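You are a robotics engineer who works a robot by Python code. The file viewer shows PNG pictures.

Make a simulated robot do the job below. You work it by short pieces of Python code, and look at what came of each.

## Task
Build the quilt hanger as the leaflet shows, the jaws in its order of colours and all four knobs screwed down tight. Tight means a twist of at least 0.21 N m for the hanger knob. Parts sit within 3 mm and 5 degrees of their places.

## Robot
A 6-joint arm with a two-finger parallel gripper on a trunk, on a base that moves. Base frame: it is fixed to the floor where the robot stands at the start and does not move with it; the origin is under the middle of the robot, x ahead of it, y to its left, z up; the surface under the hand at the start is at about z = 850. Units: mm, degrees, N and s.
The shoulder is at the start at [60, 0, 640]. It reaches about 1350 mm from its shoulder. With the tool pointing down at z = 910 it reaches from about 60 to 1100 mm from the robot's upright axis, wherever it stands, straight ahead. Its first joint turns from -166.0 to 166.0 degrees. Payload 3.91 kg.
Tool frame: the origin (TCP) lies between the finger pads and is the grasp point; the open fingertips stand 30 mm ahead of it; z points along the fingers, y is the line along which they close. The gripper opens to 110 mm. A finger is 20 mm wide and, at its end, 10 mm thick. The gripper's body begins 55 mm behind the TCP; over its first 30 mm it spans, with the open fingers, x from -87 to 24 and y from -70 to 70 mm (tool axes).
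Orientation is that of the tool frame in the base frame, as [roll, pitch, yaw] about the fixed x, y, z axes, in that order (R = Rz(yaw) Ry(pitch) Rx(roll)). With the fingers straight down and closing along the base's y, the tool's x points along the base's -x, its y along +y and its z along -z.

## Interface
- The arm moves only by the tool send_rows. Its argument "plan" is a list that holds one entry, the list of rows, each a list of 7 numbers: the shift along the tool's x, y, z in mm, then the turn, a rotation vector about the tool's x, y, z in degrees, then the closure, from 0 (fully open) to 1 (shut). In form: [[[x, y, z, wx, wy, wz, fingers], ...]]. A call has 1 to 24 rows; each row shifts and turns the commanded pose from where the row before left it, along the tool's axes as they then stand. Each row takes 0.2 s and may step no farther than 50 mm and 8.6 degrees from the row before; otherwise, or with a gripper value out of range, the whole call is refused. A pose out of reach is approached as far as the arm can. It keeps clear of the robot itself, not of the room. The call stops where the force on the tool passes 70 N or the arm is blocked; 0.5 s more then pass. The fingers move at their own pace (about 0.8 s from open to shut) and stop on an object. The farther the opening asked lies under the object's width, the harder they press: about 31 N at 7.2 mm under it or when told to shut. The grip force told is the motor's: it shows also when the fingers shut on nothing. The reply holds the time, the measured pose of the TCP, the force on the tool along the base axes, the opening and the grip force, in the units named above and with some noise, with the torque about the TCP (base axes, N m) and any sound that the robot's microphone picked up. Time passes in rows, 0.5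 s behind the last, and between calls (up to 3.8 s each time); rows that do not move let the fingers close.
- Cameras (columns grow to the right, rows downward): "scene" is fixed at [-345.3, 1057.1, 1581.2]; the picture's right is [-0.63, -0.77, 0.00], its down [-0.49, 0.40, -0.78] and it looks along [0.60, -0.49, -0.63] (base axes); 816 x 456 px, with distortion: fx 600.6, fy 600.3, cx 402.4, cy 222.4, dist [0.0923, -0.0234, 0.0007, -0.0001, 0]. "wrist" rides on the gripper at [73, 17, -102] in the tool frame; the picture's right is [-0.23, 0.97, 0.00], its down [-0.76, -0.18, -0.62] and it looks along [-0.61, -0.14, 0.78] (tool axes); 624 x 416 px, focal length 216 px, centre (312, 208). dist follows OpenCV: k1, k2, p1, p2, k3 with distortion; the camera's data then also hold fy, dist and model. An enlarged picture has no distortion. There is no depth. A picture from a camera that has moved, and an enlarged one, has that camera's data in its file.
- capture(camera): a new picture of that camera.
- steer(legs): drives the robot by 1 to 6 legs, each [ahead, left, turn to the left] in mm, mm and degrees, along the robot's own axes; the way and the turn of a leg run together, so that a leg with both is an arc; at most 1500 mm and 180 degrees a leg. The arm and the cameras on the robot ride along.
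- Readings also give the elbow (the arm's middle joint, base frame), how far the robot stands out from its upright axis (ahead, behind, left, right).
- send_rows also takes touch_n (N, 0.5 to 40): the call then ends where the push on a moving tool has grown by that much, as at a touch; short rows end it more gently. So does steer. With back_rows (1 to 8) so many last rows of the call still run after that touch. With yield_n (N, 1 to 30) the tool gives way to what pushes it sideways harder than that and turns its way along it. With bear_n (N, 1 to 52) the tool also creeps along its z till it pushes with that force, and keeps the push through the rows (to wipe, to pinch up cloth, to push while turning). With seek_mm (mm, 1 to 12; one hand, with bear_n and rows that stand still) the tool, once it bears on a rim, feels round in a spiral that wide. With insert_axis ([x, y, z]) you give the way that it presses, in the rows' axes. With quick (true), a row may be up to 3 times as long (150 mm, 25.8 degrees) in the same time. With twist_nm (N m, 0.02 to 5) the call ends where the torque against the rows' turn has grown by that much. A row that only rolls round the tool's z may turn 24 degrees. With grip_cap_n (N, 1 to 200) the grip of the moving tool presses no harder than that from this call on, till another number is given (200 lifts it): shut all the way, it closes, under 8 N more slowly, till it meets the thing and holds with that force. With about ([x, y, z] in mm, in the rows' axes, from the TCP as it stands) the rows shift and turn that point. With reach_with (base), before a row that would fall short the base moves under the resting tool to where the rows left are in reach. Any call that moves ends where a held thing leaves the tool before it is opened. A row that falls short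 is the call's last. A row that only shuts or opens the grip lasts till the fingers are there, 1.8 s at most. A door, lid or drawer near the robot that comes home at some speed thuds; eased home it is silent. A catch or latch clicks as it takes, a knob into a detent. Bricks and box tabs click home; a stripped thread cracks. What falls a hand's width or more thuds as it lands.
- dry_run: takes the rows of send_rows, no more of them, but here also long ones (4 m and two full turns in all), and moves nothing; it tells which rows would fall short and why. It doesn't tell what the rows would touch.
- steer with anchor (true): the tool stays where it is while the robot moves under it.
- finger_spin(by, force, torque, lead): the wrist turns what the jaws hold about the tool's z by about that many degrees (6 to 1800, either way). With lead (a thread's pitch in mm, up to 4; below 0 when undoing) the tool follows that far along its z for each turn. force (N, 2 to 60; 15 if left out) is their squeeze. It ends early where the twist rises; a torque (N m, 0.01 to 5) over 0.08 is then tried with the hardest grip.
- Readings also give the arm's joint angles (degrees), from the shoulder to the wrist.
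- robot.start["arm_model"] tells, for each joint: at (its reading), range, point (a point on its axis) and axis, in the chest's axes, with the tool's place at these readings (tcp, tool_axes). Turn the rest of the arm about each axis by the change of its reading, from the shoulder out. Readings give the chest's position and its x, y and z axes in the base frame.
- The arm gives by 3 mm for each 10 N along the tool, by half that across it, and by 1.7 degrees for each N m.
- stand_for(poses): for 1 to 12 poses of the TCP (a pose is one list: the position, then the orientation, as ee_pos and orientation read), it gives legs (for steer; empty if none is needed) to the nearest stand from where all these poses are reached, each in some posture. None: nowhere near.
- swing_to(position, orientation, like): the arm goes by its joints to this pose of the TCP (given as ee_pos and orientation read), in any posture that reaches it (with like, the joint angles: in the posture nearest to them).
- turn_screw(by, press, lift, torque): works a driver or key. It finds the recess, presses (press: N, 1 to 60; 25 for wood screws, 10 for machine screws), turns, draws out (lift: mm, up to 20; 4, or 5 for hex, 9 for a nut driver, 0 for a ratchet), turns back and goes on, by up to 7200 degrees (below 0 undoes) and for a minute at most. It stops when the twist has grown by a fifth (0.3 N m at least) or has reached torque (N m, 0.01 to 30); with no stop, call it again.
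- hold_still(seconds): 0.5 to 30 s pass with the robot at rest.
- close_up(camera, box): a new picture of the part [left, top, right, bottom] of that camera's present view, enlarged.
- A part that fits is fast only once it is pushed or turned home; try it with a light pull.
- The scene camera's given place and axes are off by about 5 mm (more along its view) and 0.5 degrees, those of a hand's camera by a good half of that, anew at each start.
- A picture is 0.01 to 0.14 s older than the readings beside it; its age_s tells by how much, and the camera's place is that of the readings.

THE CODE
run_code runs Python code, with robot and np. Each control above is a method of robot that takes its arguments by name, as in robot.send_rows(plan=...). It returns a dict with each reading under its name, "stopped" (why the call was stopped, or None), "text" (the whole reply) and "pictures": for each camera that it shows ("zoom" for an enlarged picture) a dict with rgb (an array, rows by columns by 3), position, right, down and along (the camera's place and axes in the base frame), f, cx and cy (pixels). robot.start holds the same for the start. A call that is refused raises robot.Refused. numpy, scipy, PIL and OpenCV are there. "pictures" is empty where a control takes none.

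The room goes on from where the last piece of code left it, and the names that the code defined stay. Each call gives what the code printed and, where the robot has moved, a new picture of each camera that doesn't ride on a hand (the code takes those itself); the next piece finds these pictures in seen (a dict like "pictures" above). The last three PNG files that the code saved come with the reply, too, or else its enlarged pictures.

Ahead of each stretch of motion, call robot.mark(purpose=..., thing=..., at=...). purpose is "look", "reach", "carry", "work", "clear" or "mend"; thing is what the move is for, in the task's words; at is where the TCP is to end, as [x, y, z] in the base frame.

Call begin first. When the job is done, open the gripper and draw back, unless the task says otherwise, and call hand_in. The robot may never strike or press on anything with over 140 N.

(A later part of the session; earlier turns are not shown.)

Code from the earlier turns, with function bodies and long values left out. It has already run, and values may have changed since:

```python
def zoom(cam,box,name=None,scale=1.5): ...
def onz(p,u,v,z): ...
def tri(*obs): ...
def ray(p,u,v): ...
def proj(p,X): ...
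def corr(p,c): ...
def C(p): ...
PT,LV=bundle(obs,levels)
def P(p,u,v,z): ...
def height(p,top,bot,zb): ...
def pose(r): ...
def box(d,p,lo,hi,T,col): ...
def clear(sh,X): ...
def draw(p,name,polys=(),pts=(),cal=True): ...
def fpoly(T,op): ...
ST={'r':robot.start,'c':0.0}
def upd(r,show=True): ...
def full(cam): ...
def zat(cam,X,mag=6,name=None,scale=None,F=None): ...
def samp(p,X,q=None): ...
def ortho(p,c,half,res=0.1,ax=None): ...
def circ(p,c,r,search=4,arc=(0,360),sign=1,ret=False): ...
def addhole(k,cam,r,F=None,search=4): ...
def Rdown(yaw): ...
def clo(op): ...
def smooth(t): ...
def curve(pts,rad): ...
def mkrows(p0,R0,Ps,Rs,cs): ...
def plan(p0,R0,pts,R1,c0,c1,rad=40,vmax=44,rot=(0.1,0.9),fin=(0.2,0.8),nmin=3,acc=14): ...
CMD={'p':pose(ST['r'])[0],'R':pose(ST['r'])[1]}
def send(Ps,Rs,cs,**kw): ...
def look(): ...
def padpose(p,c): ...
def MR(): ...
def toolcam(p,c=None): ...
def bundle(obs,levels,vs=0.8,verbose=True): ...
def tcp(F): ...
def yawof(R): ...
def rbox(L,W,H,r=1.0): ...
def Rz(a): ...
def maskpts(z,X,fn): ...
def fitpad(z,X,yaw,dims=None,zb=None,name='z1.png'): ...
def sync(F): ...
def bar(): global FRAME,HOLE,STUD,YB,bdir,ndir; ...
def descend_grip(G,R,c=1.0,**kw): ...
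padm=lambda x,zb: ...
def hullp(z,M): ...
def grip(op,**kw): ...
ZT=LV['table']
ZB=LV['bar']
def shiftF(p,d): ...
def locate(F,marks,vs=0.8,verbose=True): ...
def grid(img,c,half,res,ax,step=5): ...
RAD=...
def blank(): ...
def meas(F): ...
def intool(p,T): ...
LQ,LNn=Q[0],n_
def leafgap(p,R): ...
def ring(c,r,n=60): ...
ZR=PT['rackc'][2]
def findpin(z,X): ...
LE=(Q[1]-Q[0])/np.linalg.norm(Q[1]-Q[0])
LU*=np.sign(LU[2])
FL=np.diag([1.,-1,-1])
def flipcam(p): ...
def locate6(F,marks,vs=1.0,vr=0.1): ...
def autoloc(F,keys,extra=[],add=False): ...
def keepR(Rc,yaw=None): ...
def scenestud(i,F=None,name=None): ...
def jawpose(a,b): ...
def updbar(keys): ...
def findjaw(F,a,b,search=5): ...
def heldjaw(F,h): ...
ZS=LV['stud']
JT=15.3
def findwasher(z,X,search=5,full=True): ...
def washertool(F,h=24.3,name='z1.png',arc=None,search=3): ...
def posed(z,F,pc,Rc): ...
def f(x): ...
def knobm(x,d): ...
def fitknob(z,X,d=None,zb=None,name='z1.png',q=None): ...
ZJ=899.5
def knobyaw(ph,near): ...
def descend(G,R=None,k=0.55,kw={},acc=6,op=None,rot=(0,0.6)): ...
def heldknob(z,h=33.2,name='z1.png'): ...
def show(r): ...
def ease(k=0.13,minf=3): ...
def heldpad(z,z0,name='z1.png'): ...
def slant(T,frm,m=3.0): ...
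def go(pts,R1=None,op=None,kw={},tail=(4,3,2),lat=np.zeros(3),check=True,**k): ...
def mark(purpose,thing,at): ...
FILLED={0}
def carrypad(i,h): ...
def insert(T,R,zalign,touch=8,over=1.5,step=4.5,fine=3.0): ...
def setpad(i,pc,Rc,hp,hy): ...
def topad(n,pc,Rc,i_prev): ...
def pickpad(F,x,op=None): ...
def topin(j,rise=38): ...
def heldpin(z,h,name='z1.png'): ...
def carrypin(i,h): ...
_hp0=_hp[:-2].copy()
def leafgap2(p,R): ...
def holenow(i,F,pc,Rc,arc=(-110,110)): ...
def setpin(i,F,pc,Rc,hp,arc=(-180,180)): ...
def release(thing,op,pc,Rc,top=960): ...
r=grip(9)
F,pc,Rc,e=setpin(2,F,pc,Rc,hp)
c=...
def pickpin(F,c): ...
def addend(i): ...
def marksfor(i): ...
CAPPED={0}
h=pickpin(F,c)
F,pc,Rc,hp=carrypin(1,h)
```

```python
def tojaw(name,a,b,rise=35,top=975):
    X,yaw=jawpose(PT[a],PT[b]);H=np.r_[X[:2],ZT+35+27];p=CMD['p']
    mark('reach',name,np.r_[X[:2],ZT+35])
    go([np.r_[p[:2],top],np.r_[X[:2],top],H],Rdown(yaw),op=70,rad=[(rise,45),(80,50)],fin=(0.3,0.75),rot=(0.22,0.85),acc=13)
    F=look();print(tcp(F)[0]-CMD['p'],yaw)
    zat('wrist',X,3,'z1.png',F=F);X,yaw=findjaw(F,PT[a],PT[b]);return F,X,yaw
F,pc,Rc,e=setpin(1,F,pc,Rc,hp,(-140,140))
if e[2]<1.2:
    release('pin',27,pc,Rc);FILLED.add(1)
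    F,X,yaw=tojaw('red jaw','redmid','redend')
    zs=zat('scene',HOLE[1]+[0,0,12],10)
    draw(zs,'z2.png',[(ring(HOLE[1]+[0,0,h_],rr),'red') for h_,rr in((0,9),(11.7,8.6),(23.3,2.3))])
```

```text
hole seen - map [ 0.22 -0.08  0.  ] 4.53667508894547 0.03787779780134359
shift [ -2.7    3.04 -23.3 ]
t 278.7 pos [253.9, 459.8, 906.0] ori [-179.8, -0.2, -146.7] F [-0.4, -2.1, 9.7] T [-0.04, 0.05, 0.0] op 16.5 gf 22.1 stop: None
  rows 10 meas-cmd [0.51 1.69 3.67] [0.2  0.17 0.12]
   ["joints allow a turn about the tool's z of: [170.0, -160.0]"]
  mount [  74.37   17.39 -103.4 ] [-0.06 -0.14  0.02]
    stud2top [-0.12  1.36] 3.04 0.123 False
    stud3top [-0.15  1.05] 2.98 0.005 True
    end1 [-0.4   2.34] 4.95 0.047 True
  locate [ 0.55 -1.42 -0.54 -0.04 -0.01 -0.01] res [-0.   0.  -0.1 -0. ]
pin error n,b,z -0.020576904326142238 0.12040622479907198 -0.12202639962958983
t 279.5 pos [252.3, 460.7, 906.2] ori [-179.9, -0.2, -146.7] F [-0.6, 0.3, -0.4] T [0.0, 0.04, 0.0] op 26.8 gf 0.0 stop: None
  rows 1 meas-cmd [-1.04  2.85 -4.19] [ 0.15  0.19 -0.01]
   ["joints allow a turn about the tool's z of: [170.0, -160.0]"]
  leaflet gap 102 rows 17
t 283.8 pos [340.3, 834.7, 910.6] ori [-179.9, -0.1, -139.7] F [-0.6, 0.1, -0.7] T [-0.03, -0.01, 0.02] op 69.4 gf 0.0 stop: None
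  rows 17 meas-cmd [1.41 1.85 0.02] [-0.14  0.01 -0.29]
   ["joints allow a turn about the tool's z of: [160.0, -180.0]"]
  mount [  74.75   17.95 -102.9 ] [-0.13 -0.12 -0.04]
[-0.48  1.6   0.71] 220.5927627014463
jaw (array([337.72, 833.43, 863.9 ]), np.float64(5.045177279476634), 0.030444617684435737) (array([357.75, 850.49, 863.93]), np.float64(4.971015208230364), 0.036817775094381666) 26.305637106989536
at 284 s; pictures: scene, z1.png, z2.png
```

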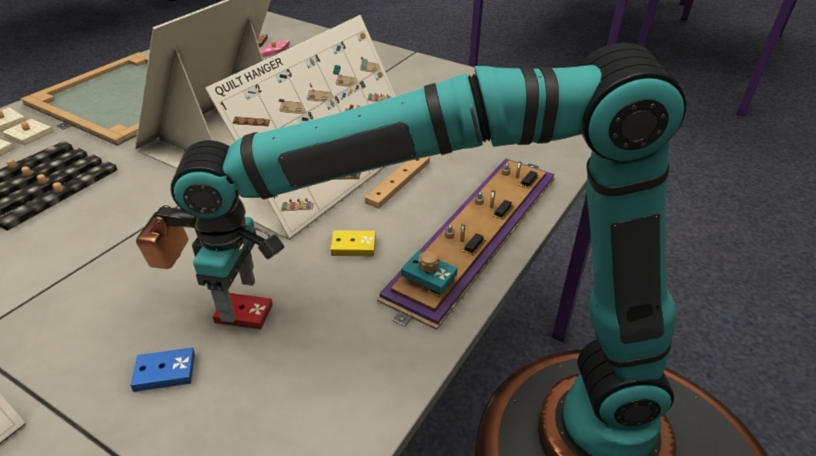

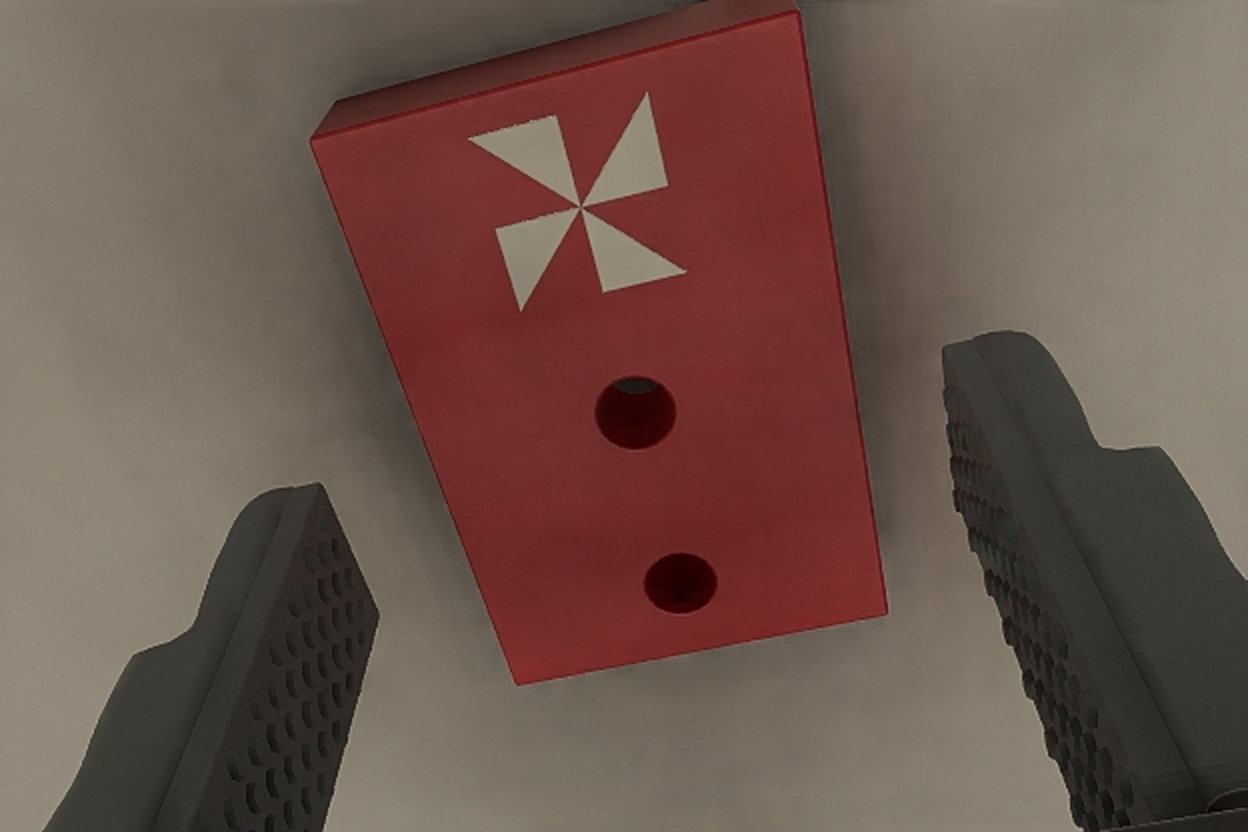

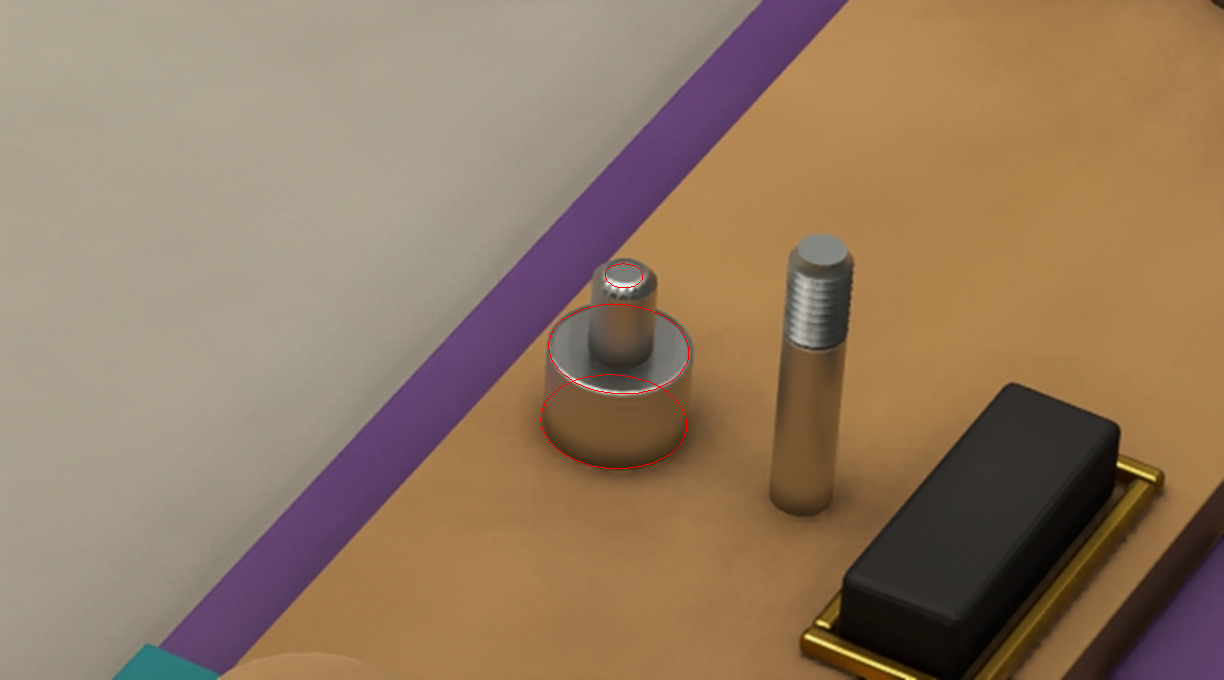

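```python
import inspect
from PIL import Image
Fs=full('scene');Image.fromarray(Fs['rgb']).resize((1632,912),Image.BICUBIC).save('s.png')
Fw=full('wrist');Image.fromarray(Fw['rgb']).resize((1248,832),Image.BICUBIC).save('w.png')
```

```text
at 284 s; pictures: s.png, w.png
```

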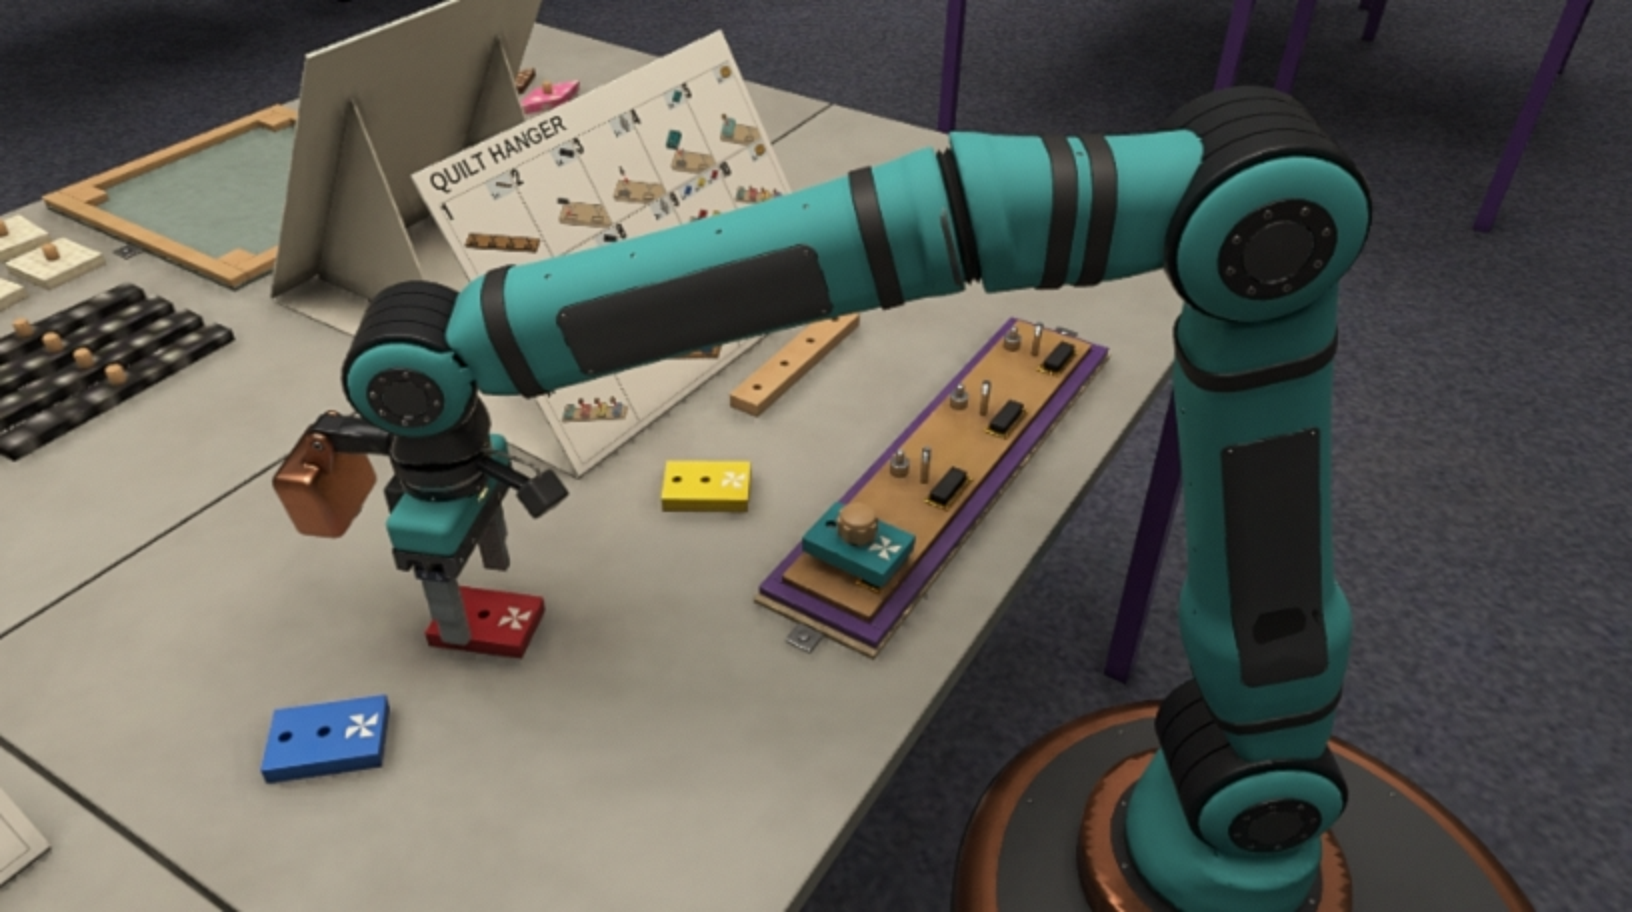

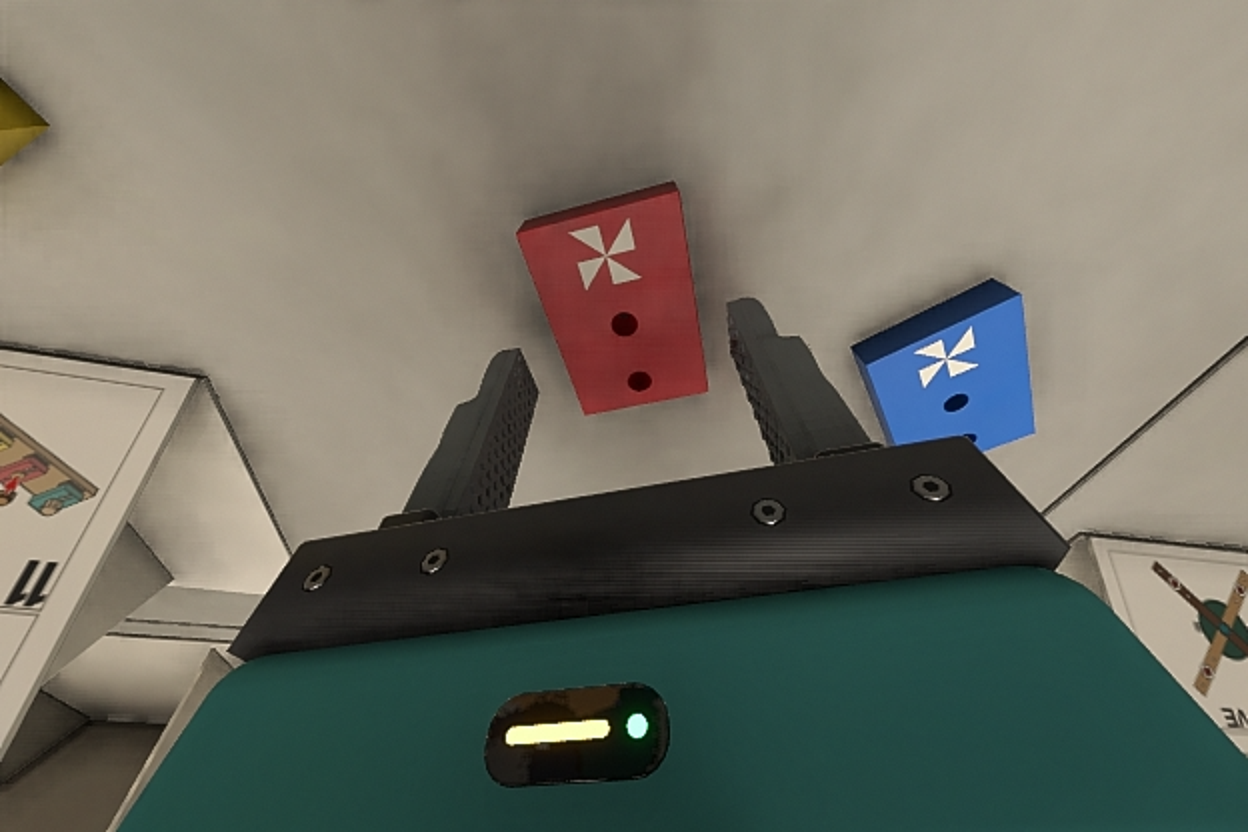

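```python
sync(F)
G=np.r_[X[:2],ZT+35]
mark('reach','red jaw',G)
r=descend(G,Rdown(yaw),kw=dict(touch_n=4))
print(r['stopped'],r['contact_force'],r['ee_pos'],r['opening'])
```

```text
t 285.6 pos [337.7, 833.6, 881.0] ori [-179.9, -0.1, -139.7] F [-0.1, 0.3, -0.4] T [0.0, 0.02, 0.03] op 69.4 gf 0.1 stop: None
  rows 5 meas-cmd [-0.02  0.17 -2.58] [-0.14  0.01 -0.12]
   ["joints allow a turn about the tool's z of: [160.0, -180.0]"]
None [-0.1, 0.3, -0.4] [337.7, 833.6, 881.0] 69.4
at 286 s; pictures: scene
```

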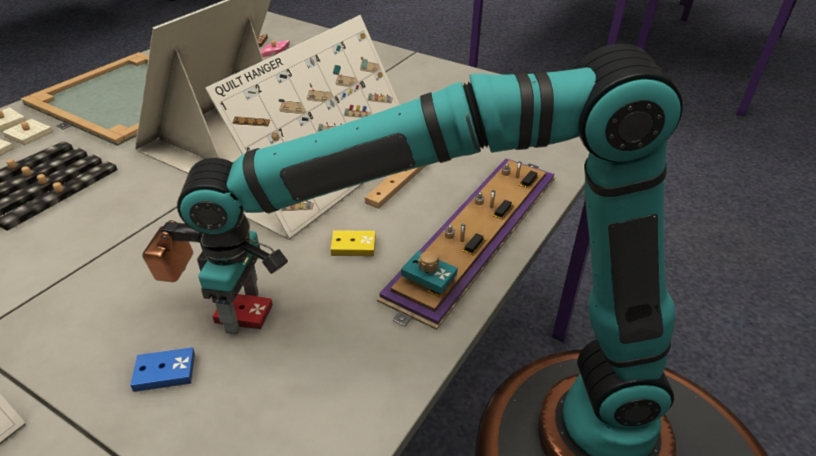

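```python
r=grip(45)
F=look();print(meas(F)[0],CMD['p'])
hj=heldjaw(F,meas(F)[0][2]-LV['jaw'])
zat('wrist',X,3,'z1.png',F=F)
```

```text
t 286.2 pos [337.9, 833.6, 880.5] ori [-179.9, -0.1, -139.7] F [0.2, -0.7, 0.8] T [0.01, 0.03, -0.01] op 52.9 gf 25.2 stop: None
  rows 1 meas-cmd [ 0.18  0.17 -3.08] [-0.14  0.01 -0.12]
   ['mean force: [-0.12, 0.21, 0.12]', "joints allow a turn about the tool's z of: [160.0, -180.0]"]
  mount [  74.1    16.09 -105.  ] [-0.14  0.04 -0.11]
[337.61 832.73 882.19] [337.72 833.43 883.58]
held jaw [-0.46 -0.2  18.3 ] [-26.68  -0.22  18.3 ] (np.float64(5.039904968093403), 0.0373470237169653) (np.float64(4.941015352546746), 0.04041767133449525) 26.21990910489551
at 286 s; pictures: scene, z1.png
```

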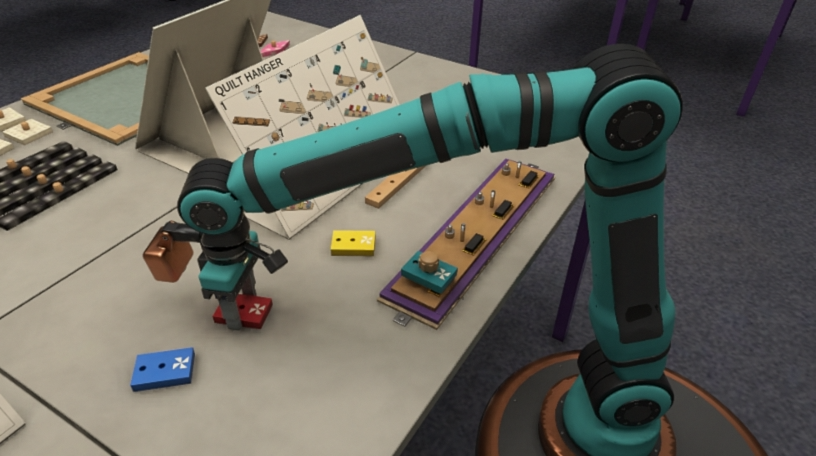

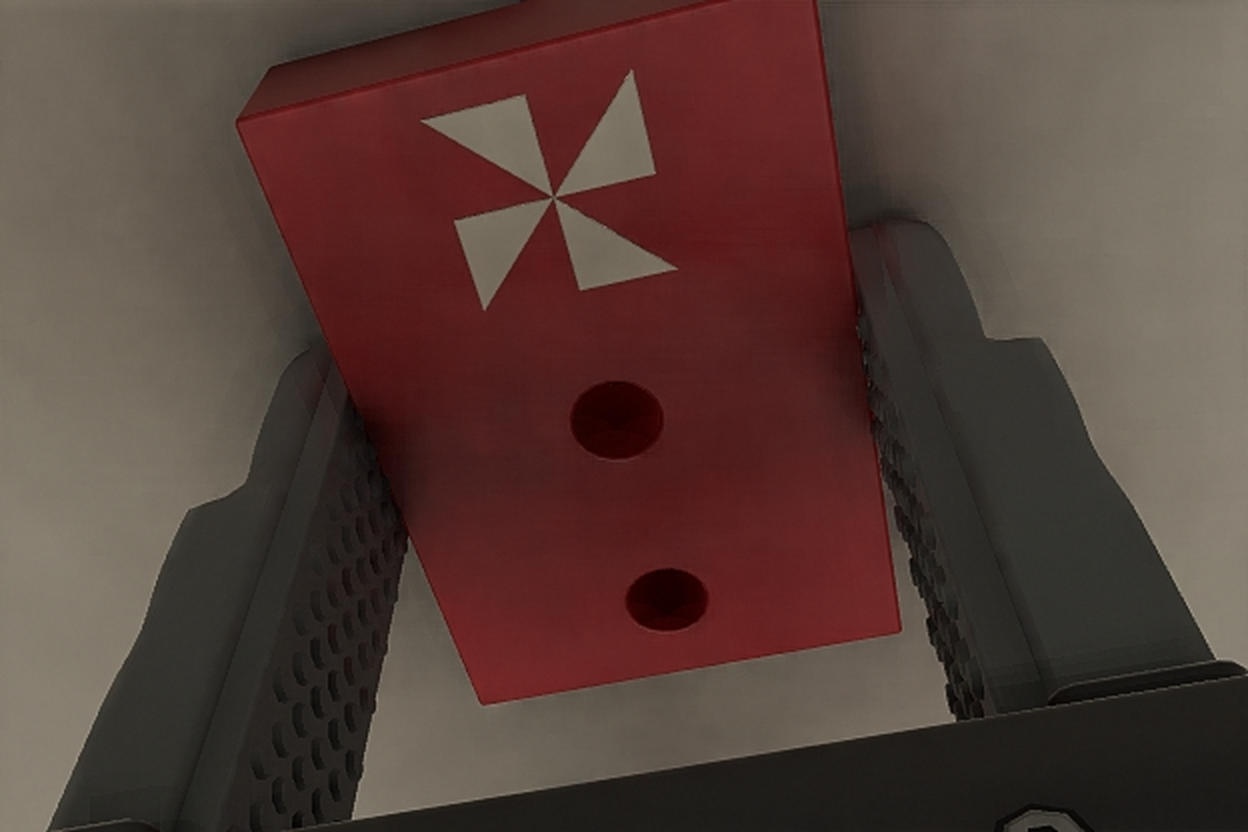

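```python
def carryjaw(name,i,hj,via=[],top=975,yawp=None,gap=10,**k):
    R=Rdown(YB if yawp is None else yawp);T=STUD[i]-R@(hj[0]*[1,1,0]);T[2]=ZB+11.8+hj[0][2]+JT
    p=CMD['p'];a=slant(T,via[-1] if via else p,2.5);H=np.r_[(T-a)[:2],ZS+hj[0][2]+JT+gap]
    mark('carry',name,T)
    go([np.r_[p[:2],top]]+[np.r_[v[:2],top] for v in via]+[np.r_[H[:2],top],H],R,rad=[(55,55)]+[(60,60)]*len(via)+[(40,10)],lat=1.2*a,**{'rot':(0.15,0.8),'acc':13,**k})
    F=look();return F,T
F,T=carryjaw('red jaw',1,hj)
pc,Rc=autoloc(F,marksfor(1))
print(pc,pc-CMD['p'],T,yawof(Rc))
hj2=heldjaw(F,hj[0][2])
zat('wrist',STUD[1]*[1,1,0]+[0,0,ZS],2,'z1.png',F=F)
```

```text
leaflet gap 105 rows 17
t 290.7 pos [230.8, 452.7, 953.7] ori [-179.9, 0.0, -161.6] F [0.4, 0.7, -0.3] T [0.02, 0.01, -0.01] op 52.9 gf 25.5 stop: None
  rows 17 meas-cmd [ 1.23 -0.41 -0.63] [-0.09 -0.03  0.21]
   ["joints allow a turn about the tool's z of: [160.0, -180.0]"]
  mount [  74.8    16.06 -103.03] [-0.28 -0.05  0.  ]
    stud2top [-1.03  3.45] 2.63 0.357 False
    stud3top [-0.56 -0.23] 2.99 0.006 True
    stud4top [-0.57 -0.29] 2.97 0.042 True
    end1 [-0.85  2.1 ] 4.94 0.068 True
  locate [ 1.34  0.02 -1.42 -0.19 -0.03 -0.06] res [ 0.8  0.3 -0.5 -0.2 -0.3 -0.1]
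[230.73 451.12 952.99] [ 1.16 -1.99 -1.34] [228.61 449.71 917.22] 198.37457493927565
held jaw [-0.58 -0.25 18.3 ] [-26.71  -0.22  18.3 ] (np.float64(4.933910955995485), 0.05996658421453693) (np.float64(4.881521455739104), 0.0356637560214379) 26.134774400185194
at 291 s; pictures: scene, z1.png
```

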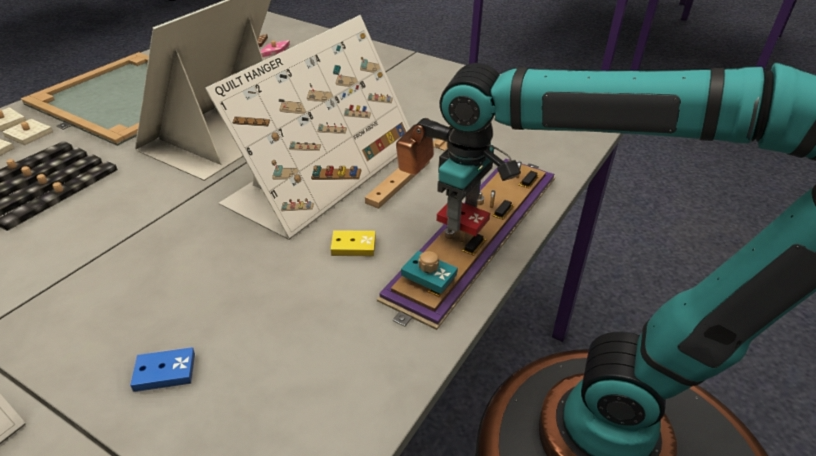

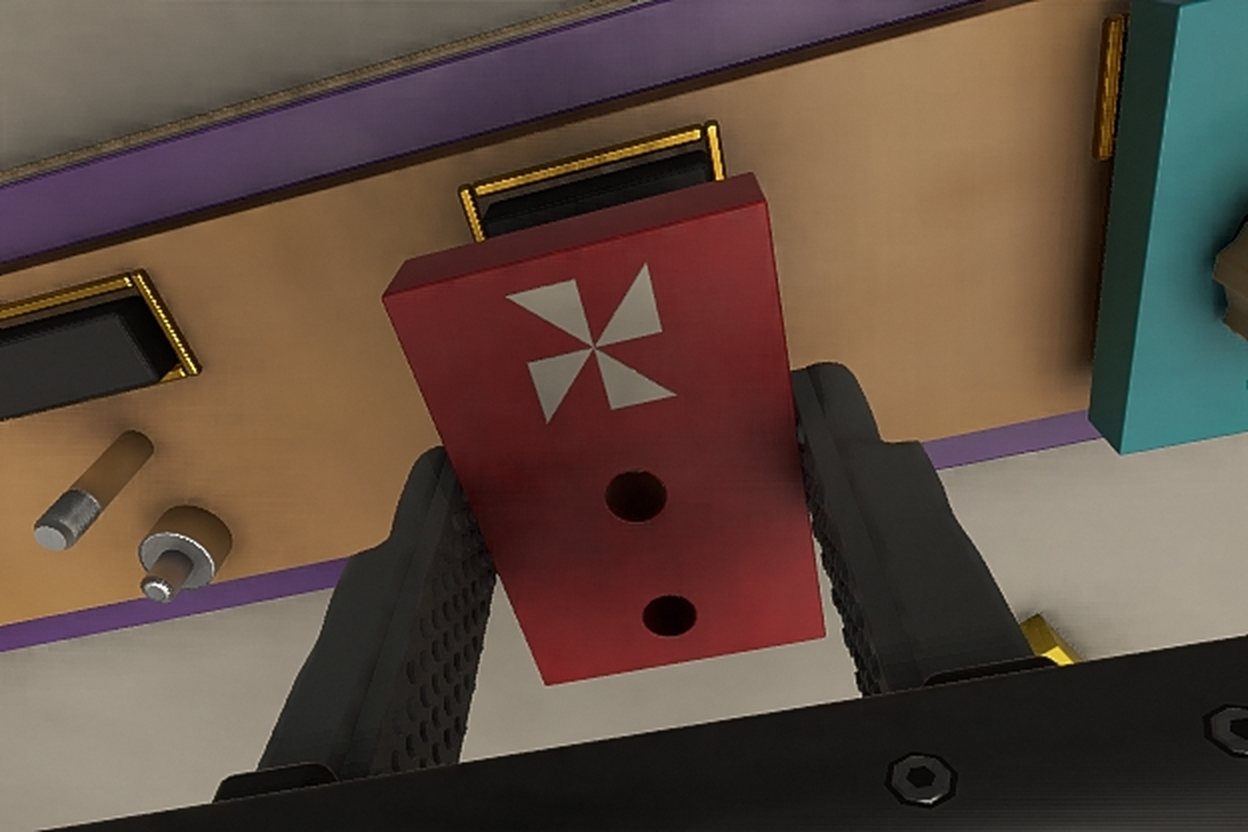

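```python
print(PT['end1'],HOLE[0]);addend(0)
updbar(['stud3top','stud4top'])
CAPPED.add(1)
pc,Rc=autoloc(F,marksfor(1))
print(pc,pc-CMD['p'],STUD[1],yawof(Rc),YB)
F2=look();pc2,Rc2=autoloc(F2,marksfor(1));print(pc2)
```

```text
[215.88 571.87 899.5 ] [216.37 572.01 871.82]
end1 [-0.49 -0.13  0.  ] 4.835318914050434 0.032768946183816094
    stud3top [-0.04  0.09] 2.96 0.039 True
    stud4top [-0.06  0.1 ] 2.95 0.044 True
  bar [-0.03  0.1  -0.01] [-0.    0.01  0.   -0.01]
    stud3top [-0.56 -0.25] 2.99 0.006 True
    stud4top [-0.55 -0.31] 2.97 0.039 True
    end1 [-0.86  2.1 ] 4.94 0.053 True
  locate [ 1.35  0.05 -1.44 -0.19 -0.03 -0.06] res [ 0.8  0.3 -0.5 -0.2 -0.3 -0.1]
[230.74 451.14 952.98] [ 1.16 -1.97 -1.35] [229.11 449.68 871.82] 198.3712115813183 198.18788214354504
  mount [  74.8    16.06 -103.03] [-0.28 -0.05  0.  ]
    stud3top [-0.56 -0.26] 2.99 0.004 True
    stud4top [-0.55 -0.31] 2.98 0.037 True
    end1 [-0.86  2.1 ] 4.95 0.078 True
  locate [ 1.36  0.05 -1.44 -0.19 -0.03 -0.06] res [ 0.8  0.3 -0.5 -0.2 -0.3 -0.1]
[230.74 451.13 952.97]
at 291 s; pictures: 591_zoom.png, 592_zoom.png, 593_zoom.png
```

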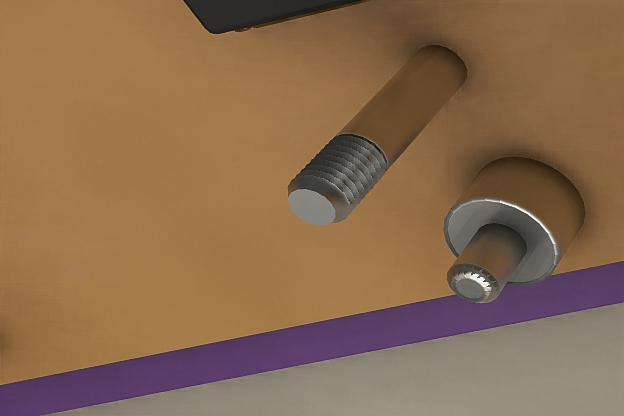

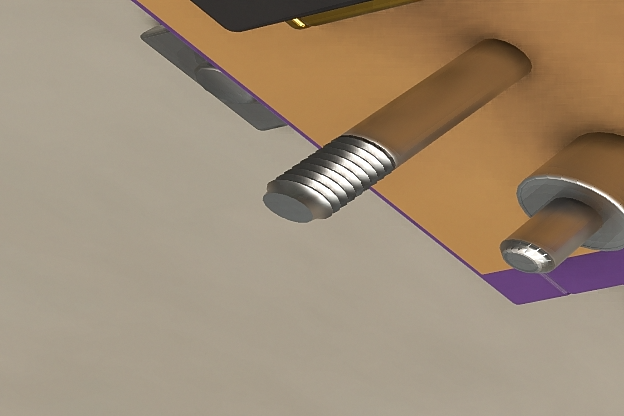

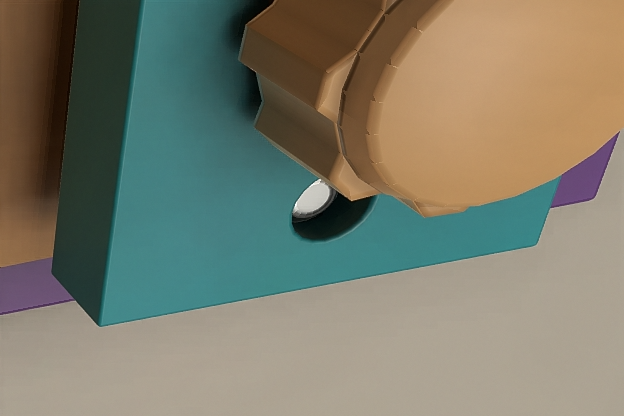

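```python
def setjaw(name,i,hj,pc,Rc,yawp=None):
    CMD['p'],CMD['R']=pc.copy(),Rc
    R=keepR(Rc,YB if yawp is None else yawp);T=STUD[i]-R@(hj[0]+[0,0,8]);T[2]=ZB+11.8+hj[0][2]+JT
    mark('carry',name,T)
    r=insert(T,R,ZS+hj[0][2]+JT+2,touch=8,over=3);print(T)
    F=look();pc,Rc=autoloc(F,marksfor(i));print(pc,pc-T,r['stopped'])
    zat('wrist',STUD[i]*[1,1,0]+[0,0,ZJ],3,'z1.png',F=F);return F,pc,Rc,T
F,pc,Rc,T=setjaw('red jaw',1,hj2,pc,Rc)
```

```text
t 294.0 pos [227.4, 451.8, 918.2] ori [-179.9, -0.1, -161.6] F [0.5, -1.7, 0.0] T [-0.08, 0.07, 0.01] op 52.9 gf 25.6 stop: stopped in row 13: the force on the tool changed by as much as was asked; the commanded pose now lies on the row's line, as far along as the tool got
  rows 13 meas-cmd [-1.07  1.99  3.98] [0.04 0.09 0.21]
   ["joints allow a turn about the tool's z of: [160.0, -180.0]", "stopped in row 13: the force on the tool changed by as much as was asked; the commanded pose now lies on the row's line, as far along as the tool got"]
[228.47 449.81 917.22]
  mount [  73.43   16.28 -102.3 ] [-0.19 -0.02  0.01]
    stud3top [-1.36  0.79] 2.96 0.03 True
    end1 [-1.18  1.34] 4.91 0.143 False
  locate [ 0.54 -0.06  0.66 -0.01 -0.02  0.01] res [-0.   0.1]
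[227.72 451.02 918.84] [-0.75  1.2   1.62] stopped in row 13: the force on the tool changed by as much as was asked; the commanded pose now lies on the row's line, as far along as the tool got
at 294 s; pictures: scene, z1.png
```

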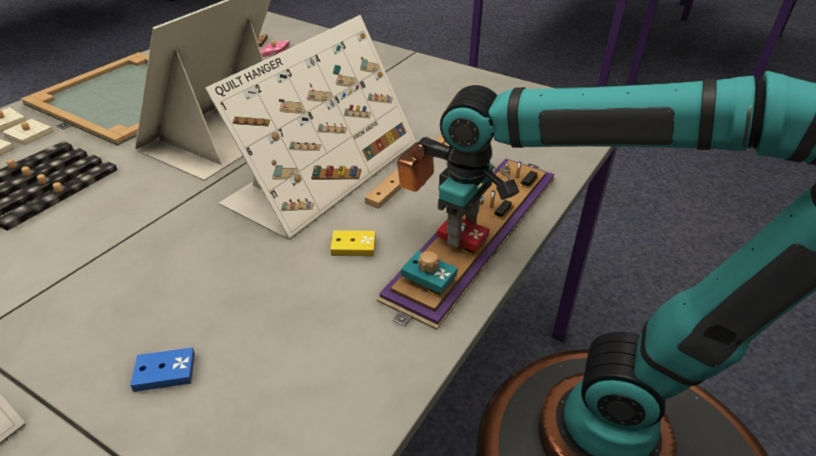

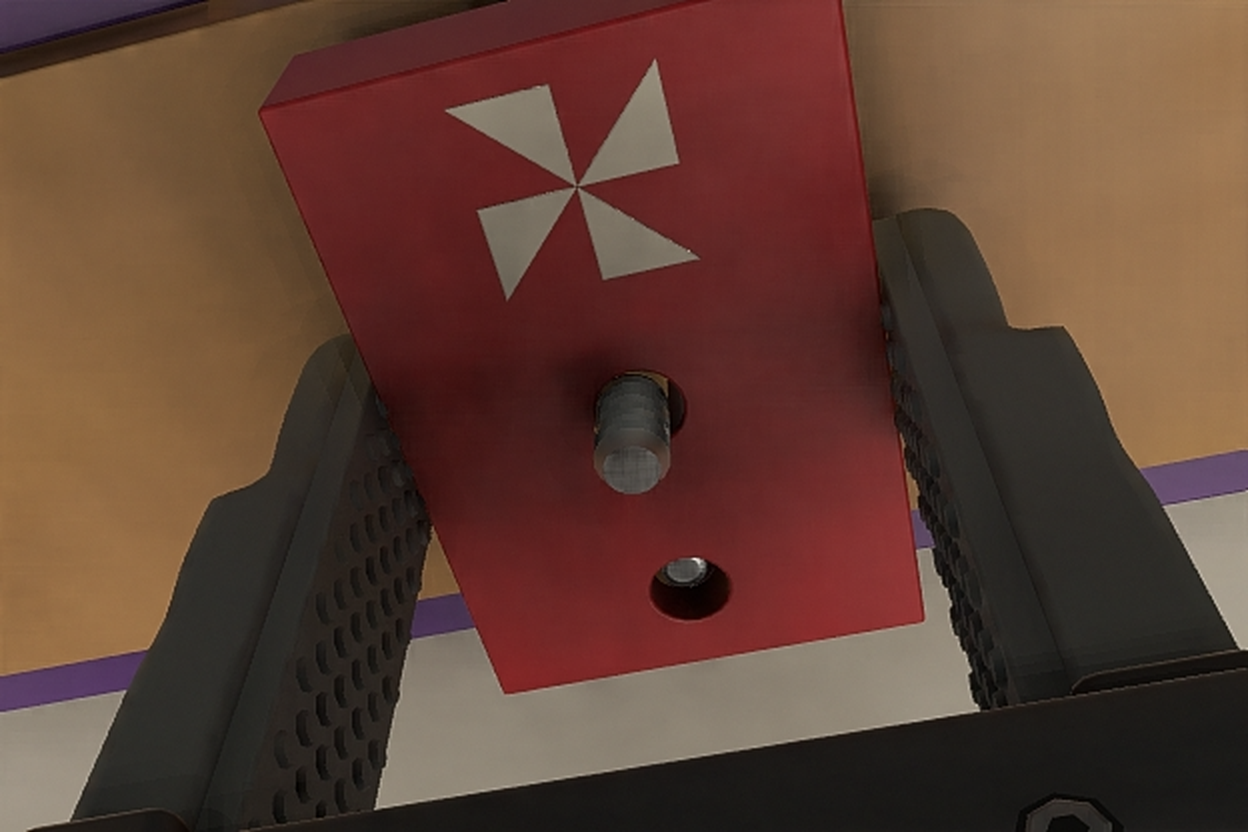

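```python
Xy,yy=jawpose(PT['yelmid'],PT['yelend']);print(Xy,yy)
c0=ST['c'];ST['c']=clo(70)
for y in(yy,yy-180):
    print(y,[round(leafgap2(np.r_[Xy[:2],z],Rdown(y))) for z in(883,910,940,975)])
ST['c']=c0
print(LQ,LE,LU,LNn,_hp0)
CAPPED.discard(1)
pc,Rc=autoloc(F,['stud2top','stud3top','stud4top']);print(pc)
zs=zat('scene',np.r_[STUD[1][:2],ZJ],6,'z2.png')
zs=zat('scene',PT['yelmid'],8,'z3.png')
for k in('yelmid','yelend'): print(k,PT[k],circ(zs,PT[k],4.85,3))
zs=zat('scene',PT['blumid'],6)
for k in('blumid','bluend'): print(k,PT[k],circ(zs,np.r_[PT[k][:2],863.9],4.85,5))
```

```text
[363.27 598.12 863.9 ] 230.17984267470888
230.17984267470888 [22, 36, 51, 68]
50.17984267470888 [61, 74, 89, 107]
[455.3  673.13 861.54] [ 0.27 -0.96  0.  ] [0.48 0.14 0.87] [-0.83 -0.23  0.5 ] [[-118  -40  -42]
 [-118  -40 -105]
 [-118    0  -42]
 [-118    0 -105]
 [-118   40  -42]
 [-118   40 -105]
 [ -80  -40  -42]
 [ -80  -40 -105]
 [ -80    0  -42]
 [ -80    0 -105]
 [ -80   40  -42]
 [ -80   40 -105]
 [ -24  -70  -55]
 [ -24  -70 -110]
 [  24  -70  -55]
 [  24  -70 -110]
 [ -24    0  -55]
 [ -24    0 -110]
 [  24    0  -55]
 [  24    0 -110]
 [ -24   70  -55]
 [ -24   70 -110]
 [  24   70  -55]
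 [  24   70 -110]
 [ 105    0 -105]
 [ 105   45 -105]]
    stud2top [-1.2   0.48] 2.96 0.037 True
    stud3top [-1.36  0.79] 2.96 0.023 True
  locate [ 0.98 -0.48  0.24 -0.01 -0.02  0.01] res [-0.1 -0.   0.   0.1]
[228.16 450.59 918.42]
yelmid [363.27 598.12 863.9 ] (array([363.34, 598.09, 863.9 ]), np.float64(4.780484981396332), 0.0396001950907956)
yelend [379.93 618.1  863.9 ] (array([380.03, 618.13, 863.9 ]), np.float64(4.780154759763023), 0.032458191823616644)
blumid [305.26 974.88 865.6 ] (array([307.87, 974.57, 863.9 ]), np.float64(4.8033308197874), 0.0327338823806862)
bluend [317.96 997.53 865.6 ] (array([320.73, 997.26, 863.9 ]), np.float64(4.816977004885695), 0.020022518203847817)
at 294 s; pictures: z2.png, z3.png
```

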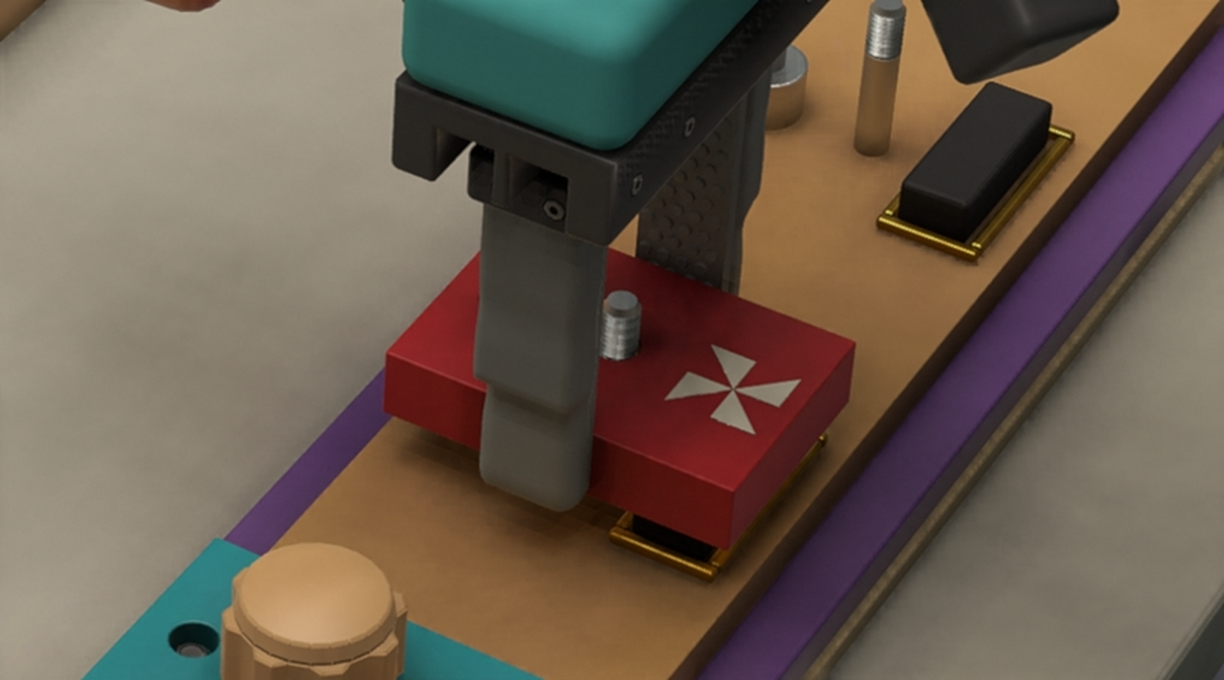

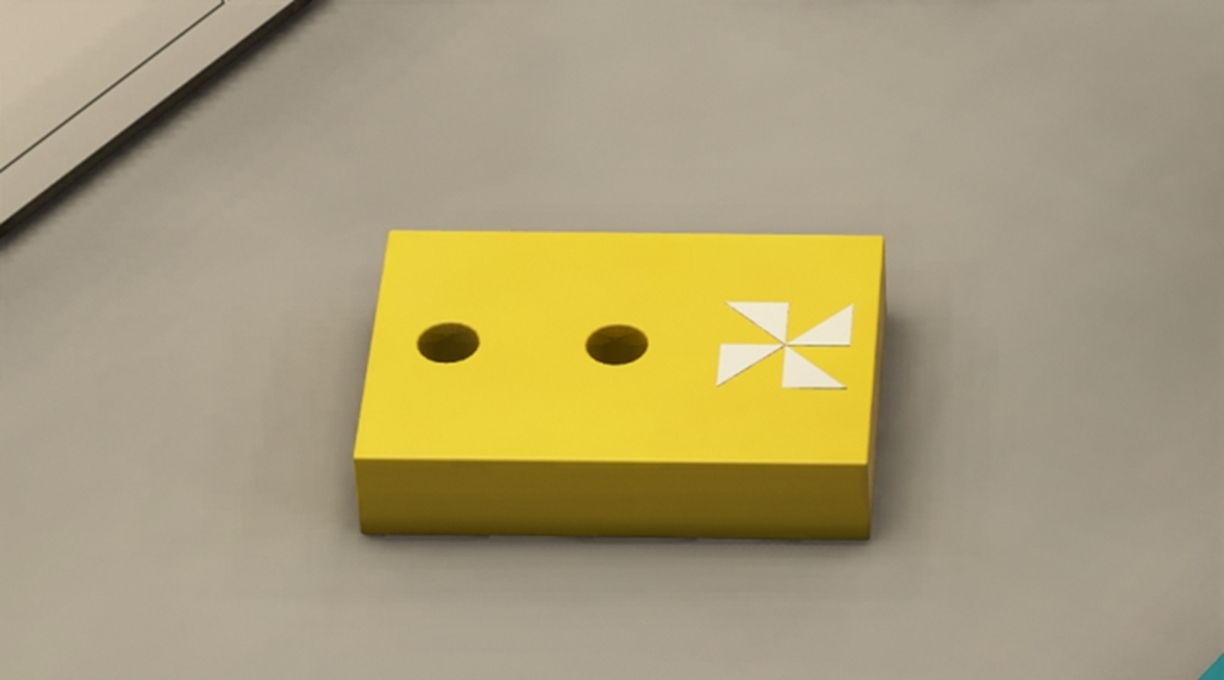

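```python
PT['blumid']=np.array([307.87,974.57,863.9]);PT['bluend']=np.array([320.73,997.26,863.9])
release('red jaw',66,pc,Rc)
F,X,yaw=tojaw('yellow jaw','yelmid','yelend')
print(X,yaw,leafgap2(*tcp(F)))
addend(1)
zat('scene',np.r_[430,660,920],4,'z2.png')
```

```text
t 294.8 pos [227.6, 451.9, 918.5] ori [179.9, 0.2, -162.0] F [0.4, 0.0, -0.2] T [-0.01, 0.01, 0.02] op 66.1 gf 0.1 stop: None
  rows 1 meas-cmd [-0.56  1.31  0.08] [ 0.27 -0.24 -0.44]
   ['mean force: [-0.06, -0.93, -0.01]', "joints allow a turn about the tool's z of: [160.0, -180.0]"]
  leaflet gap 36 rows 13
t 298.6 pos [365.1, 599.3, 910.1] ori [-179.9, -0.2, -130.1] F [0.2, 0.1, 0.8] T [0.0, -0.02, 0.0] op 70.0 gf 0.1 stop: None
  rows 13 meas-cmd [ 1.83  1.18 -0.48] [-0.22  0.05 -0.28]
   ["joints allow a turn about the tool's z of: [180.0, -150.0]"]
  mount [  75.52   17.19 -103.67] [-0.13 -0.18  0.03]
[ 0.24 -0.46  1.07] 230.17984267470888
jaw (array([361.92, 599.04, 863.9 ]), np.float64(4.872452950731855), 0.03534014212125802) (array([378.68, 619.22, 863.9 ]), np.float64(4.8826629269983615), 0.04006228520435062) 26.23343047179021
[361.92 599.04 863.9 ] 230.3057118906831 36.28394289743414
end2 [0.05 0.4  0.  ] 4.7951150208683035 0.035867949258823195
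at 299 s; pictures: scene, z1.png, z2.png
```

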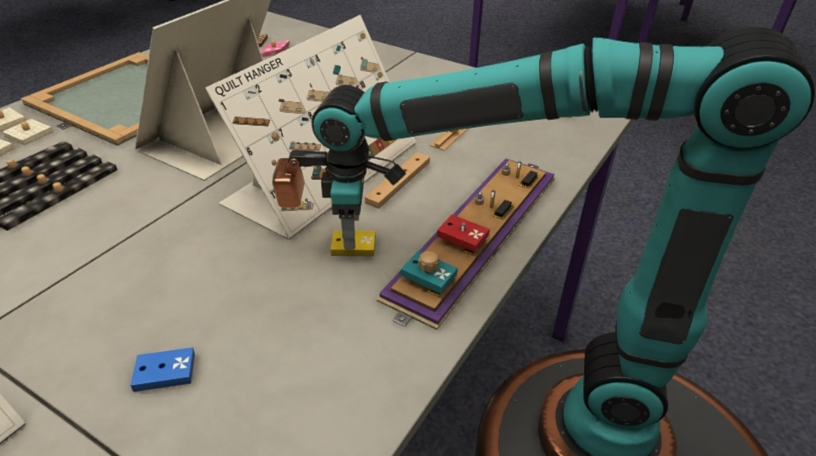

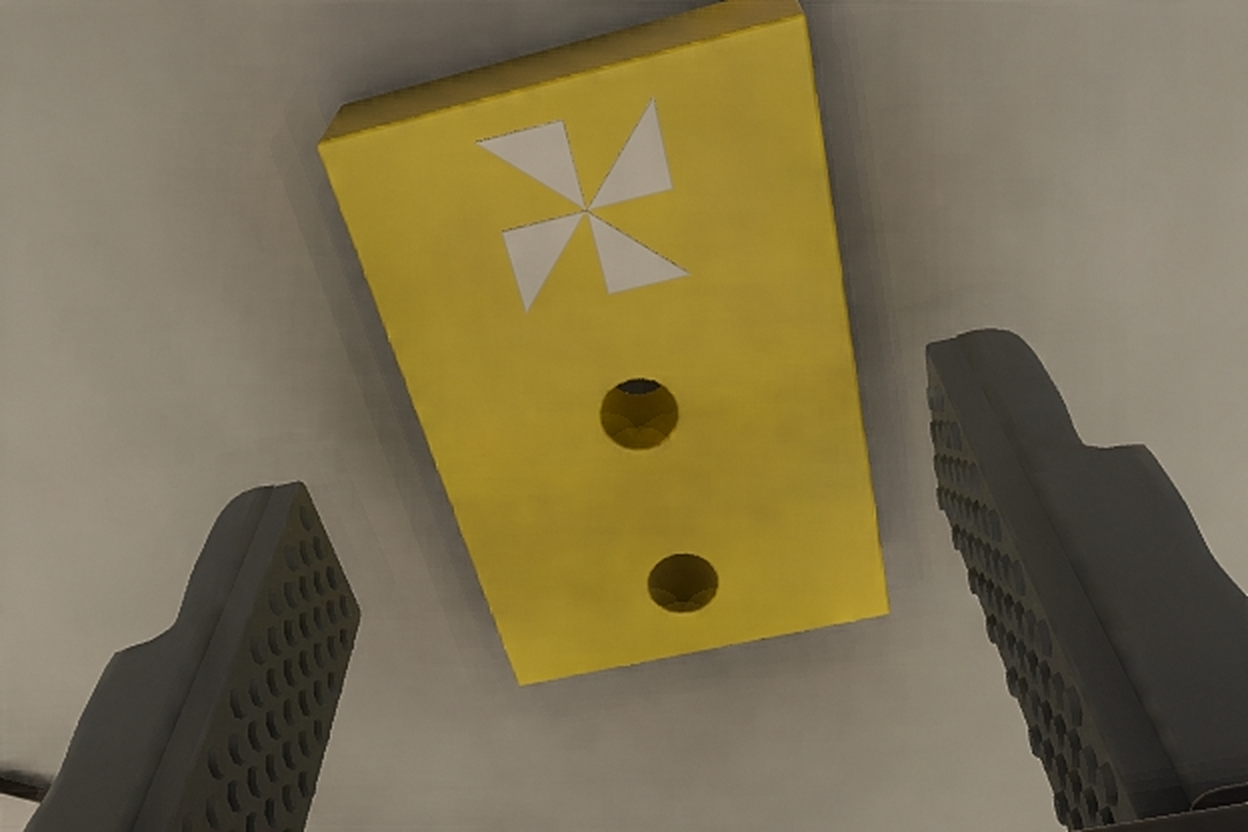

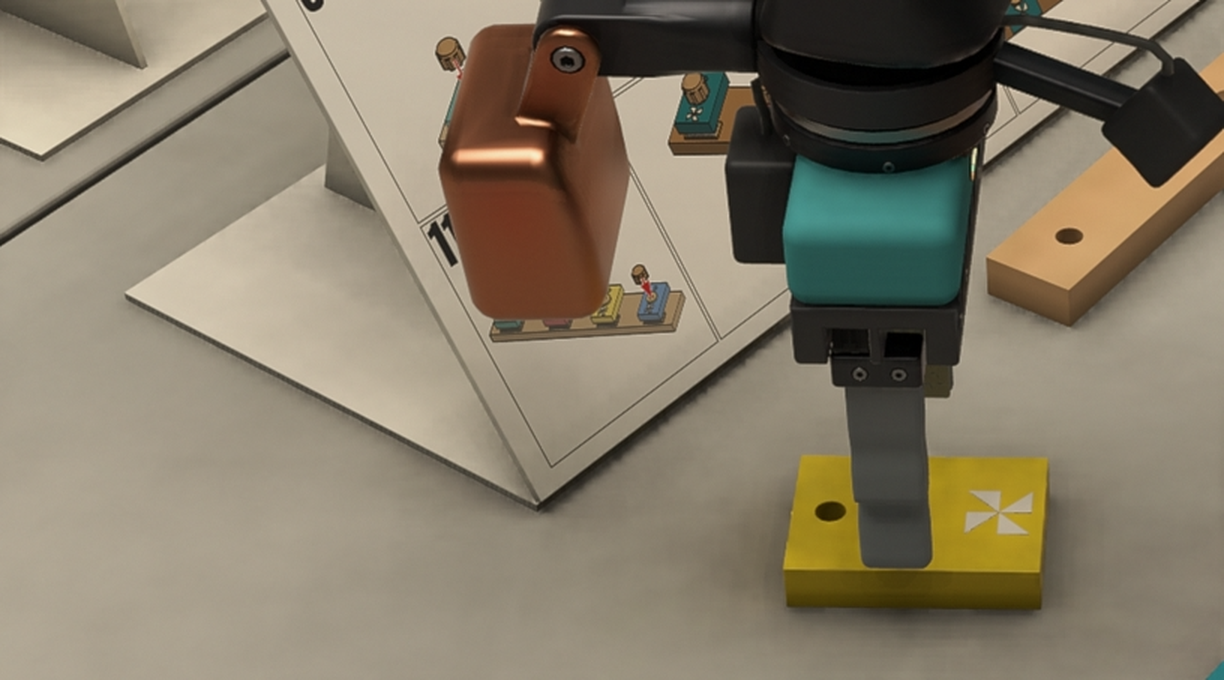

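```python
p,R=tcp(F);z=zat('scene',np.r_[430,660,920],4)
hp=p+_hp0[:12]@R.T
lq=[LQ+a*LE+b*LU for a,b in((-15,-15),(100,-15),(100,150),(-15,150),(-15,-15))]
draw(z,'z2.png',[(np.array(lq),'blue')],[(q,'lime') for q in hp])
```

```text
at 299 s; pictures: z2.png
```

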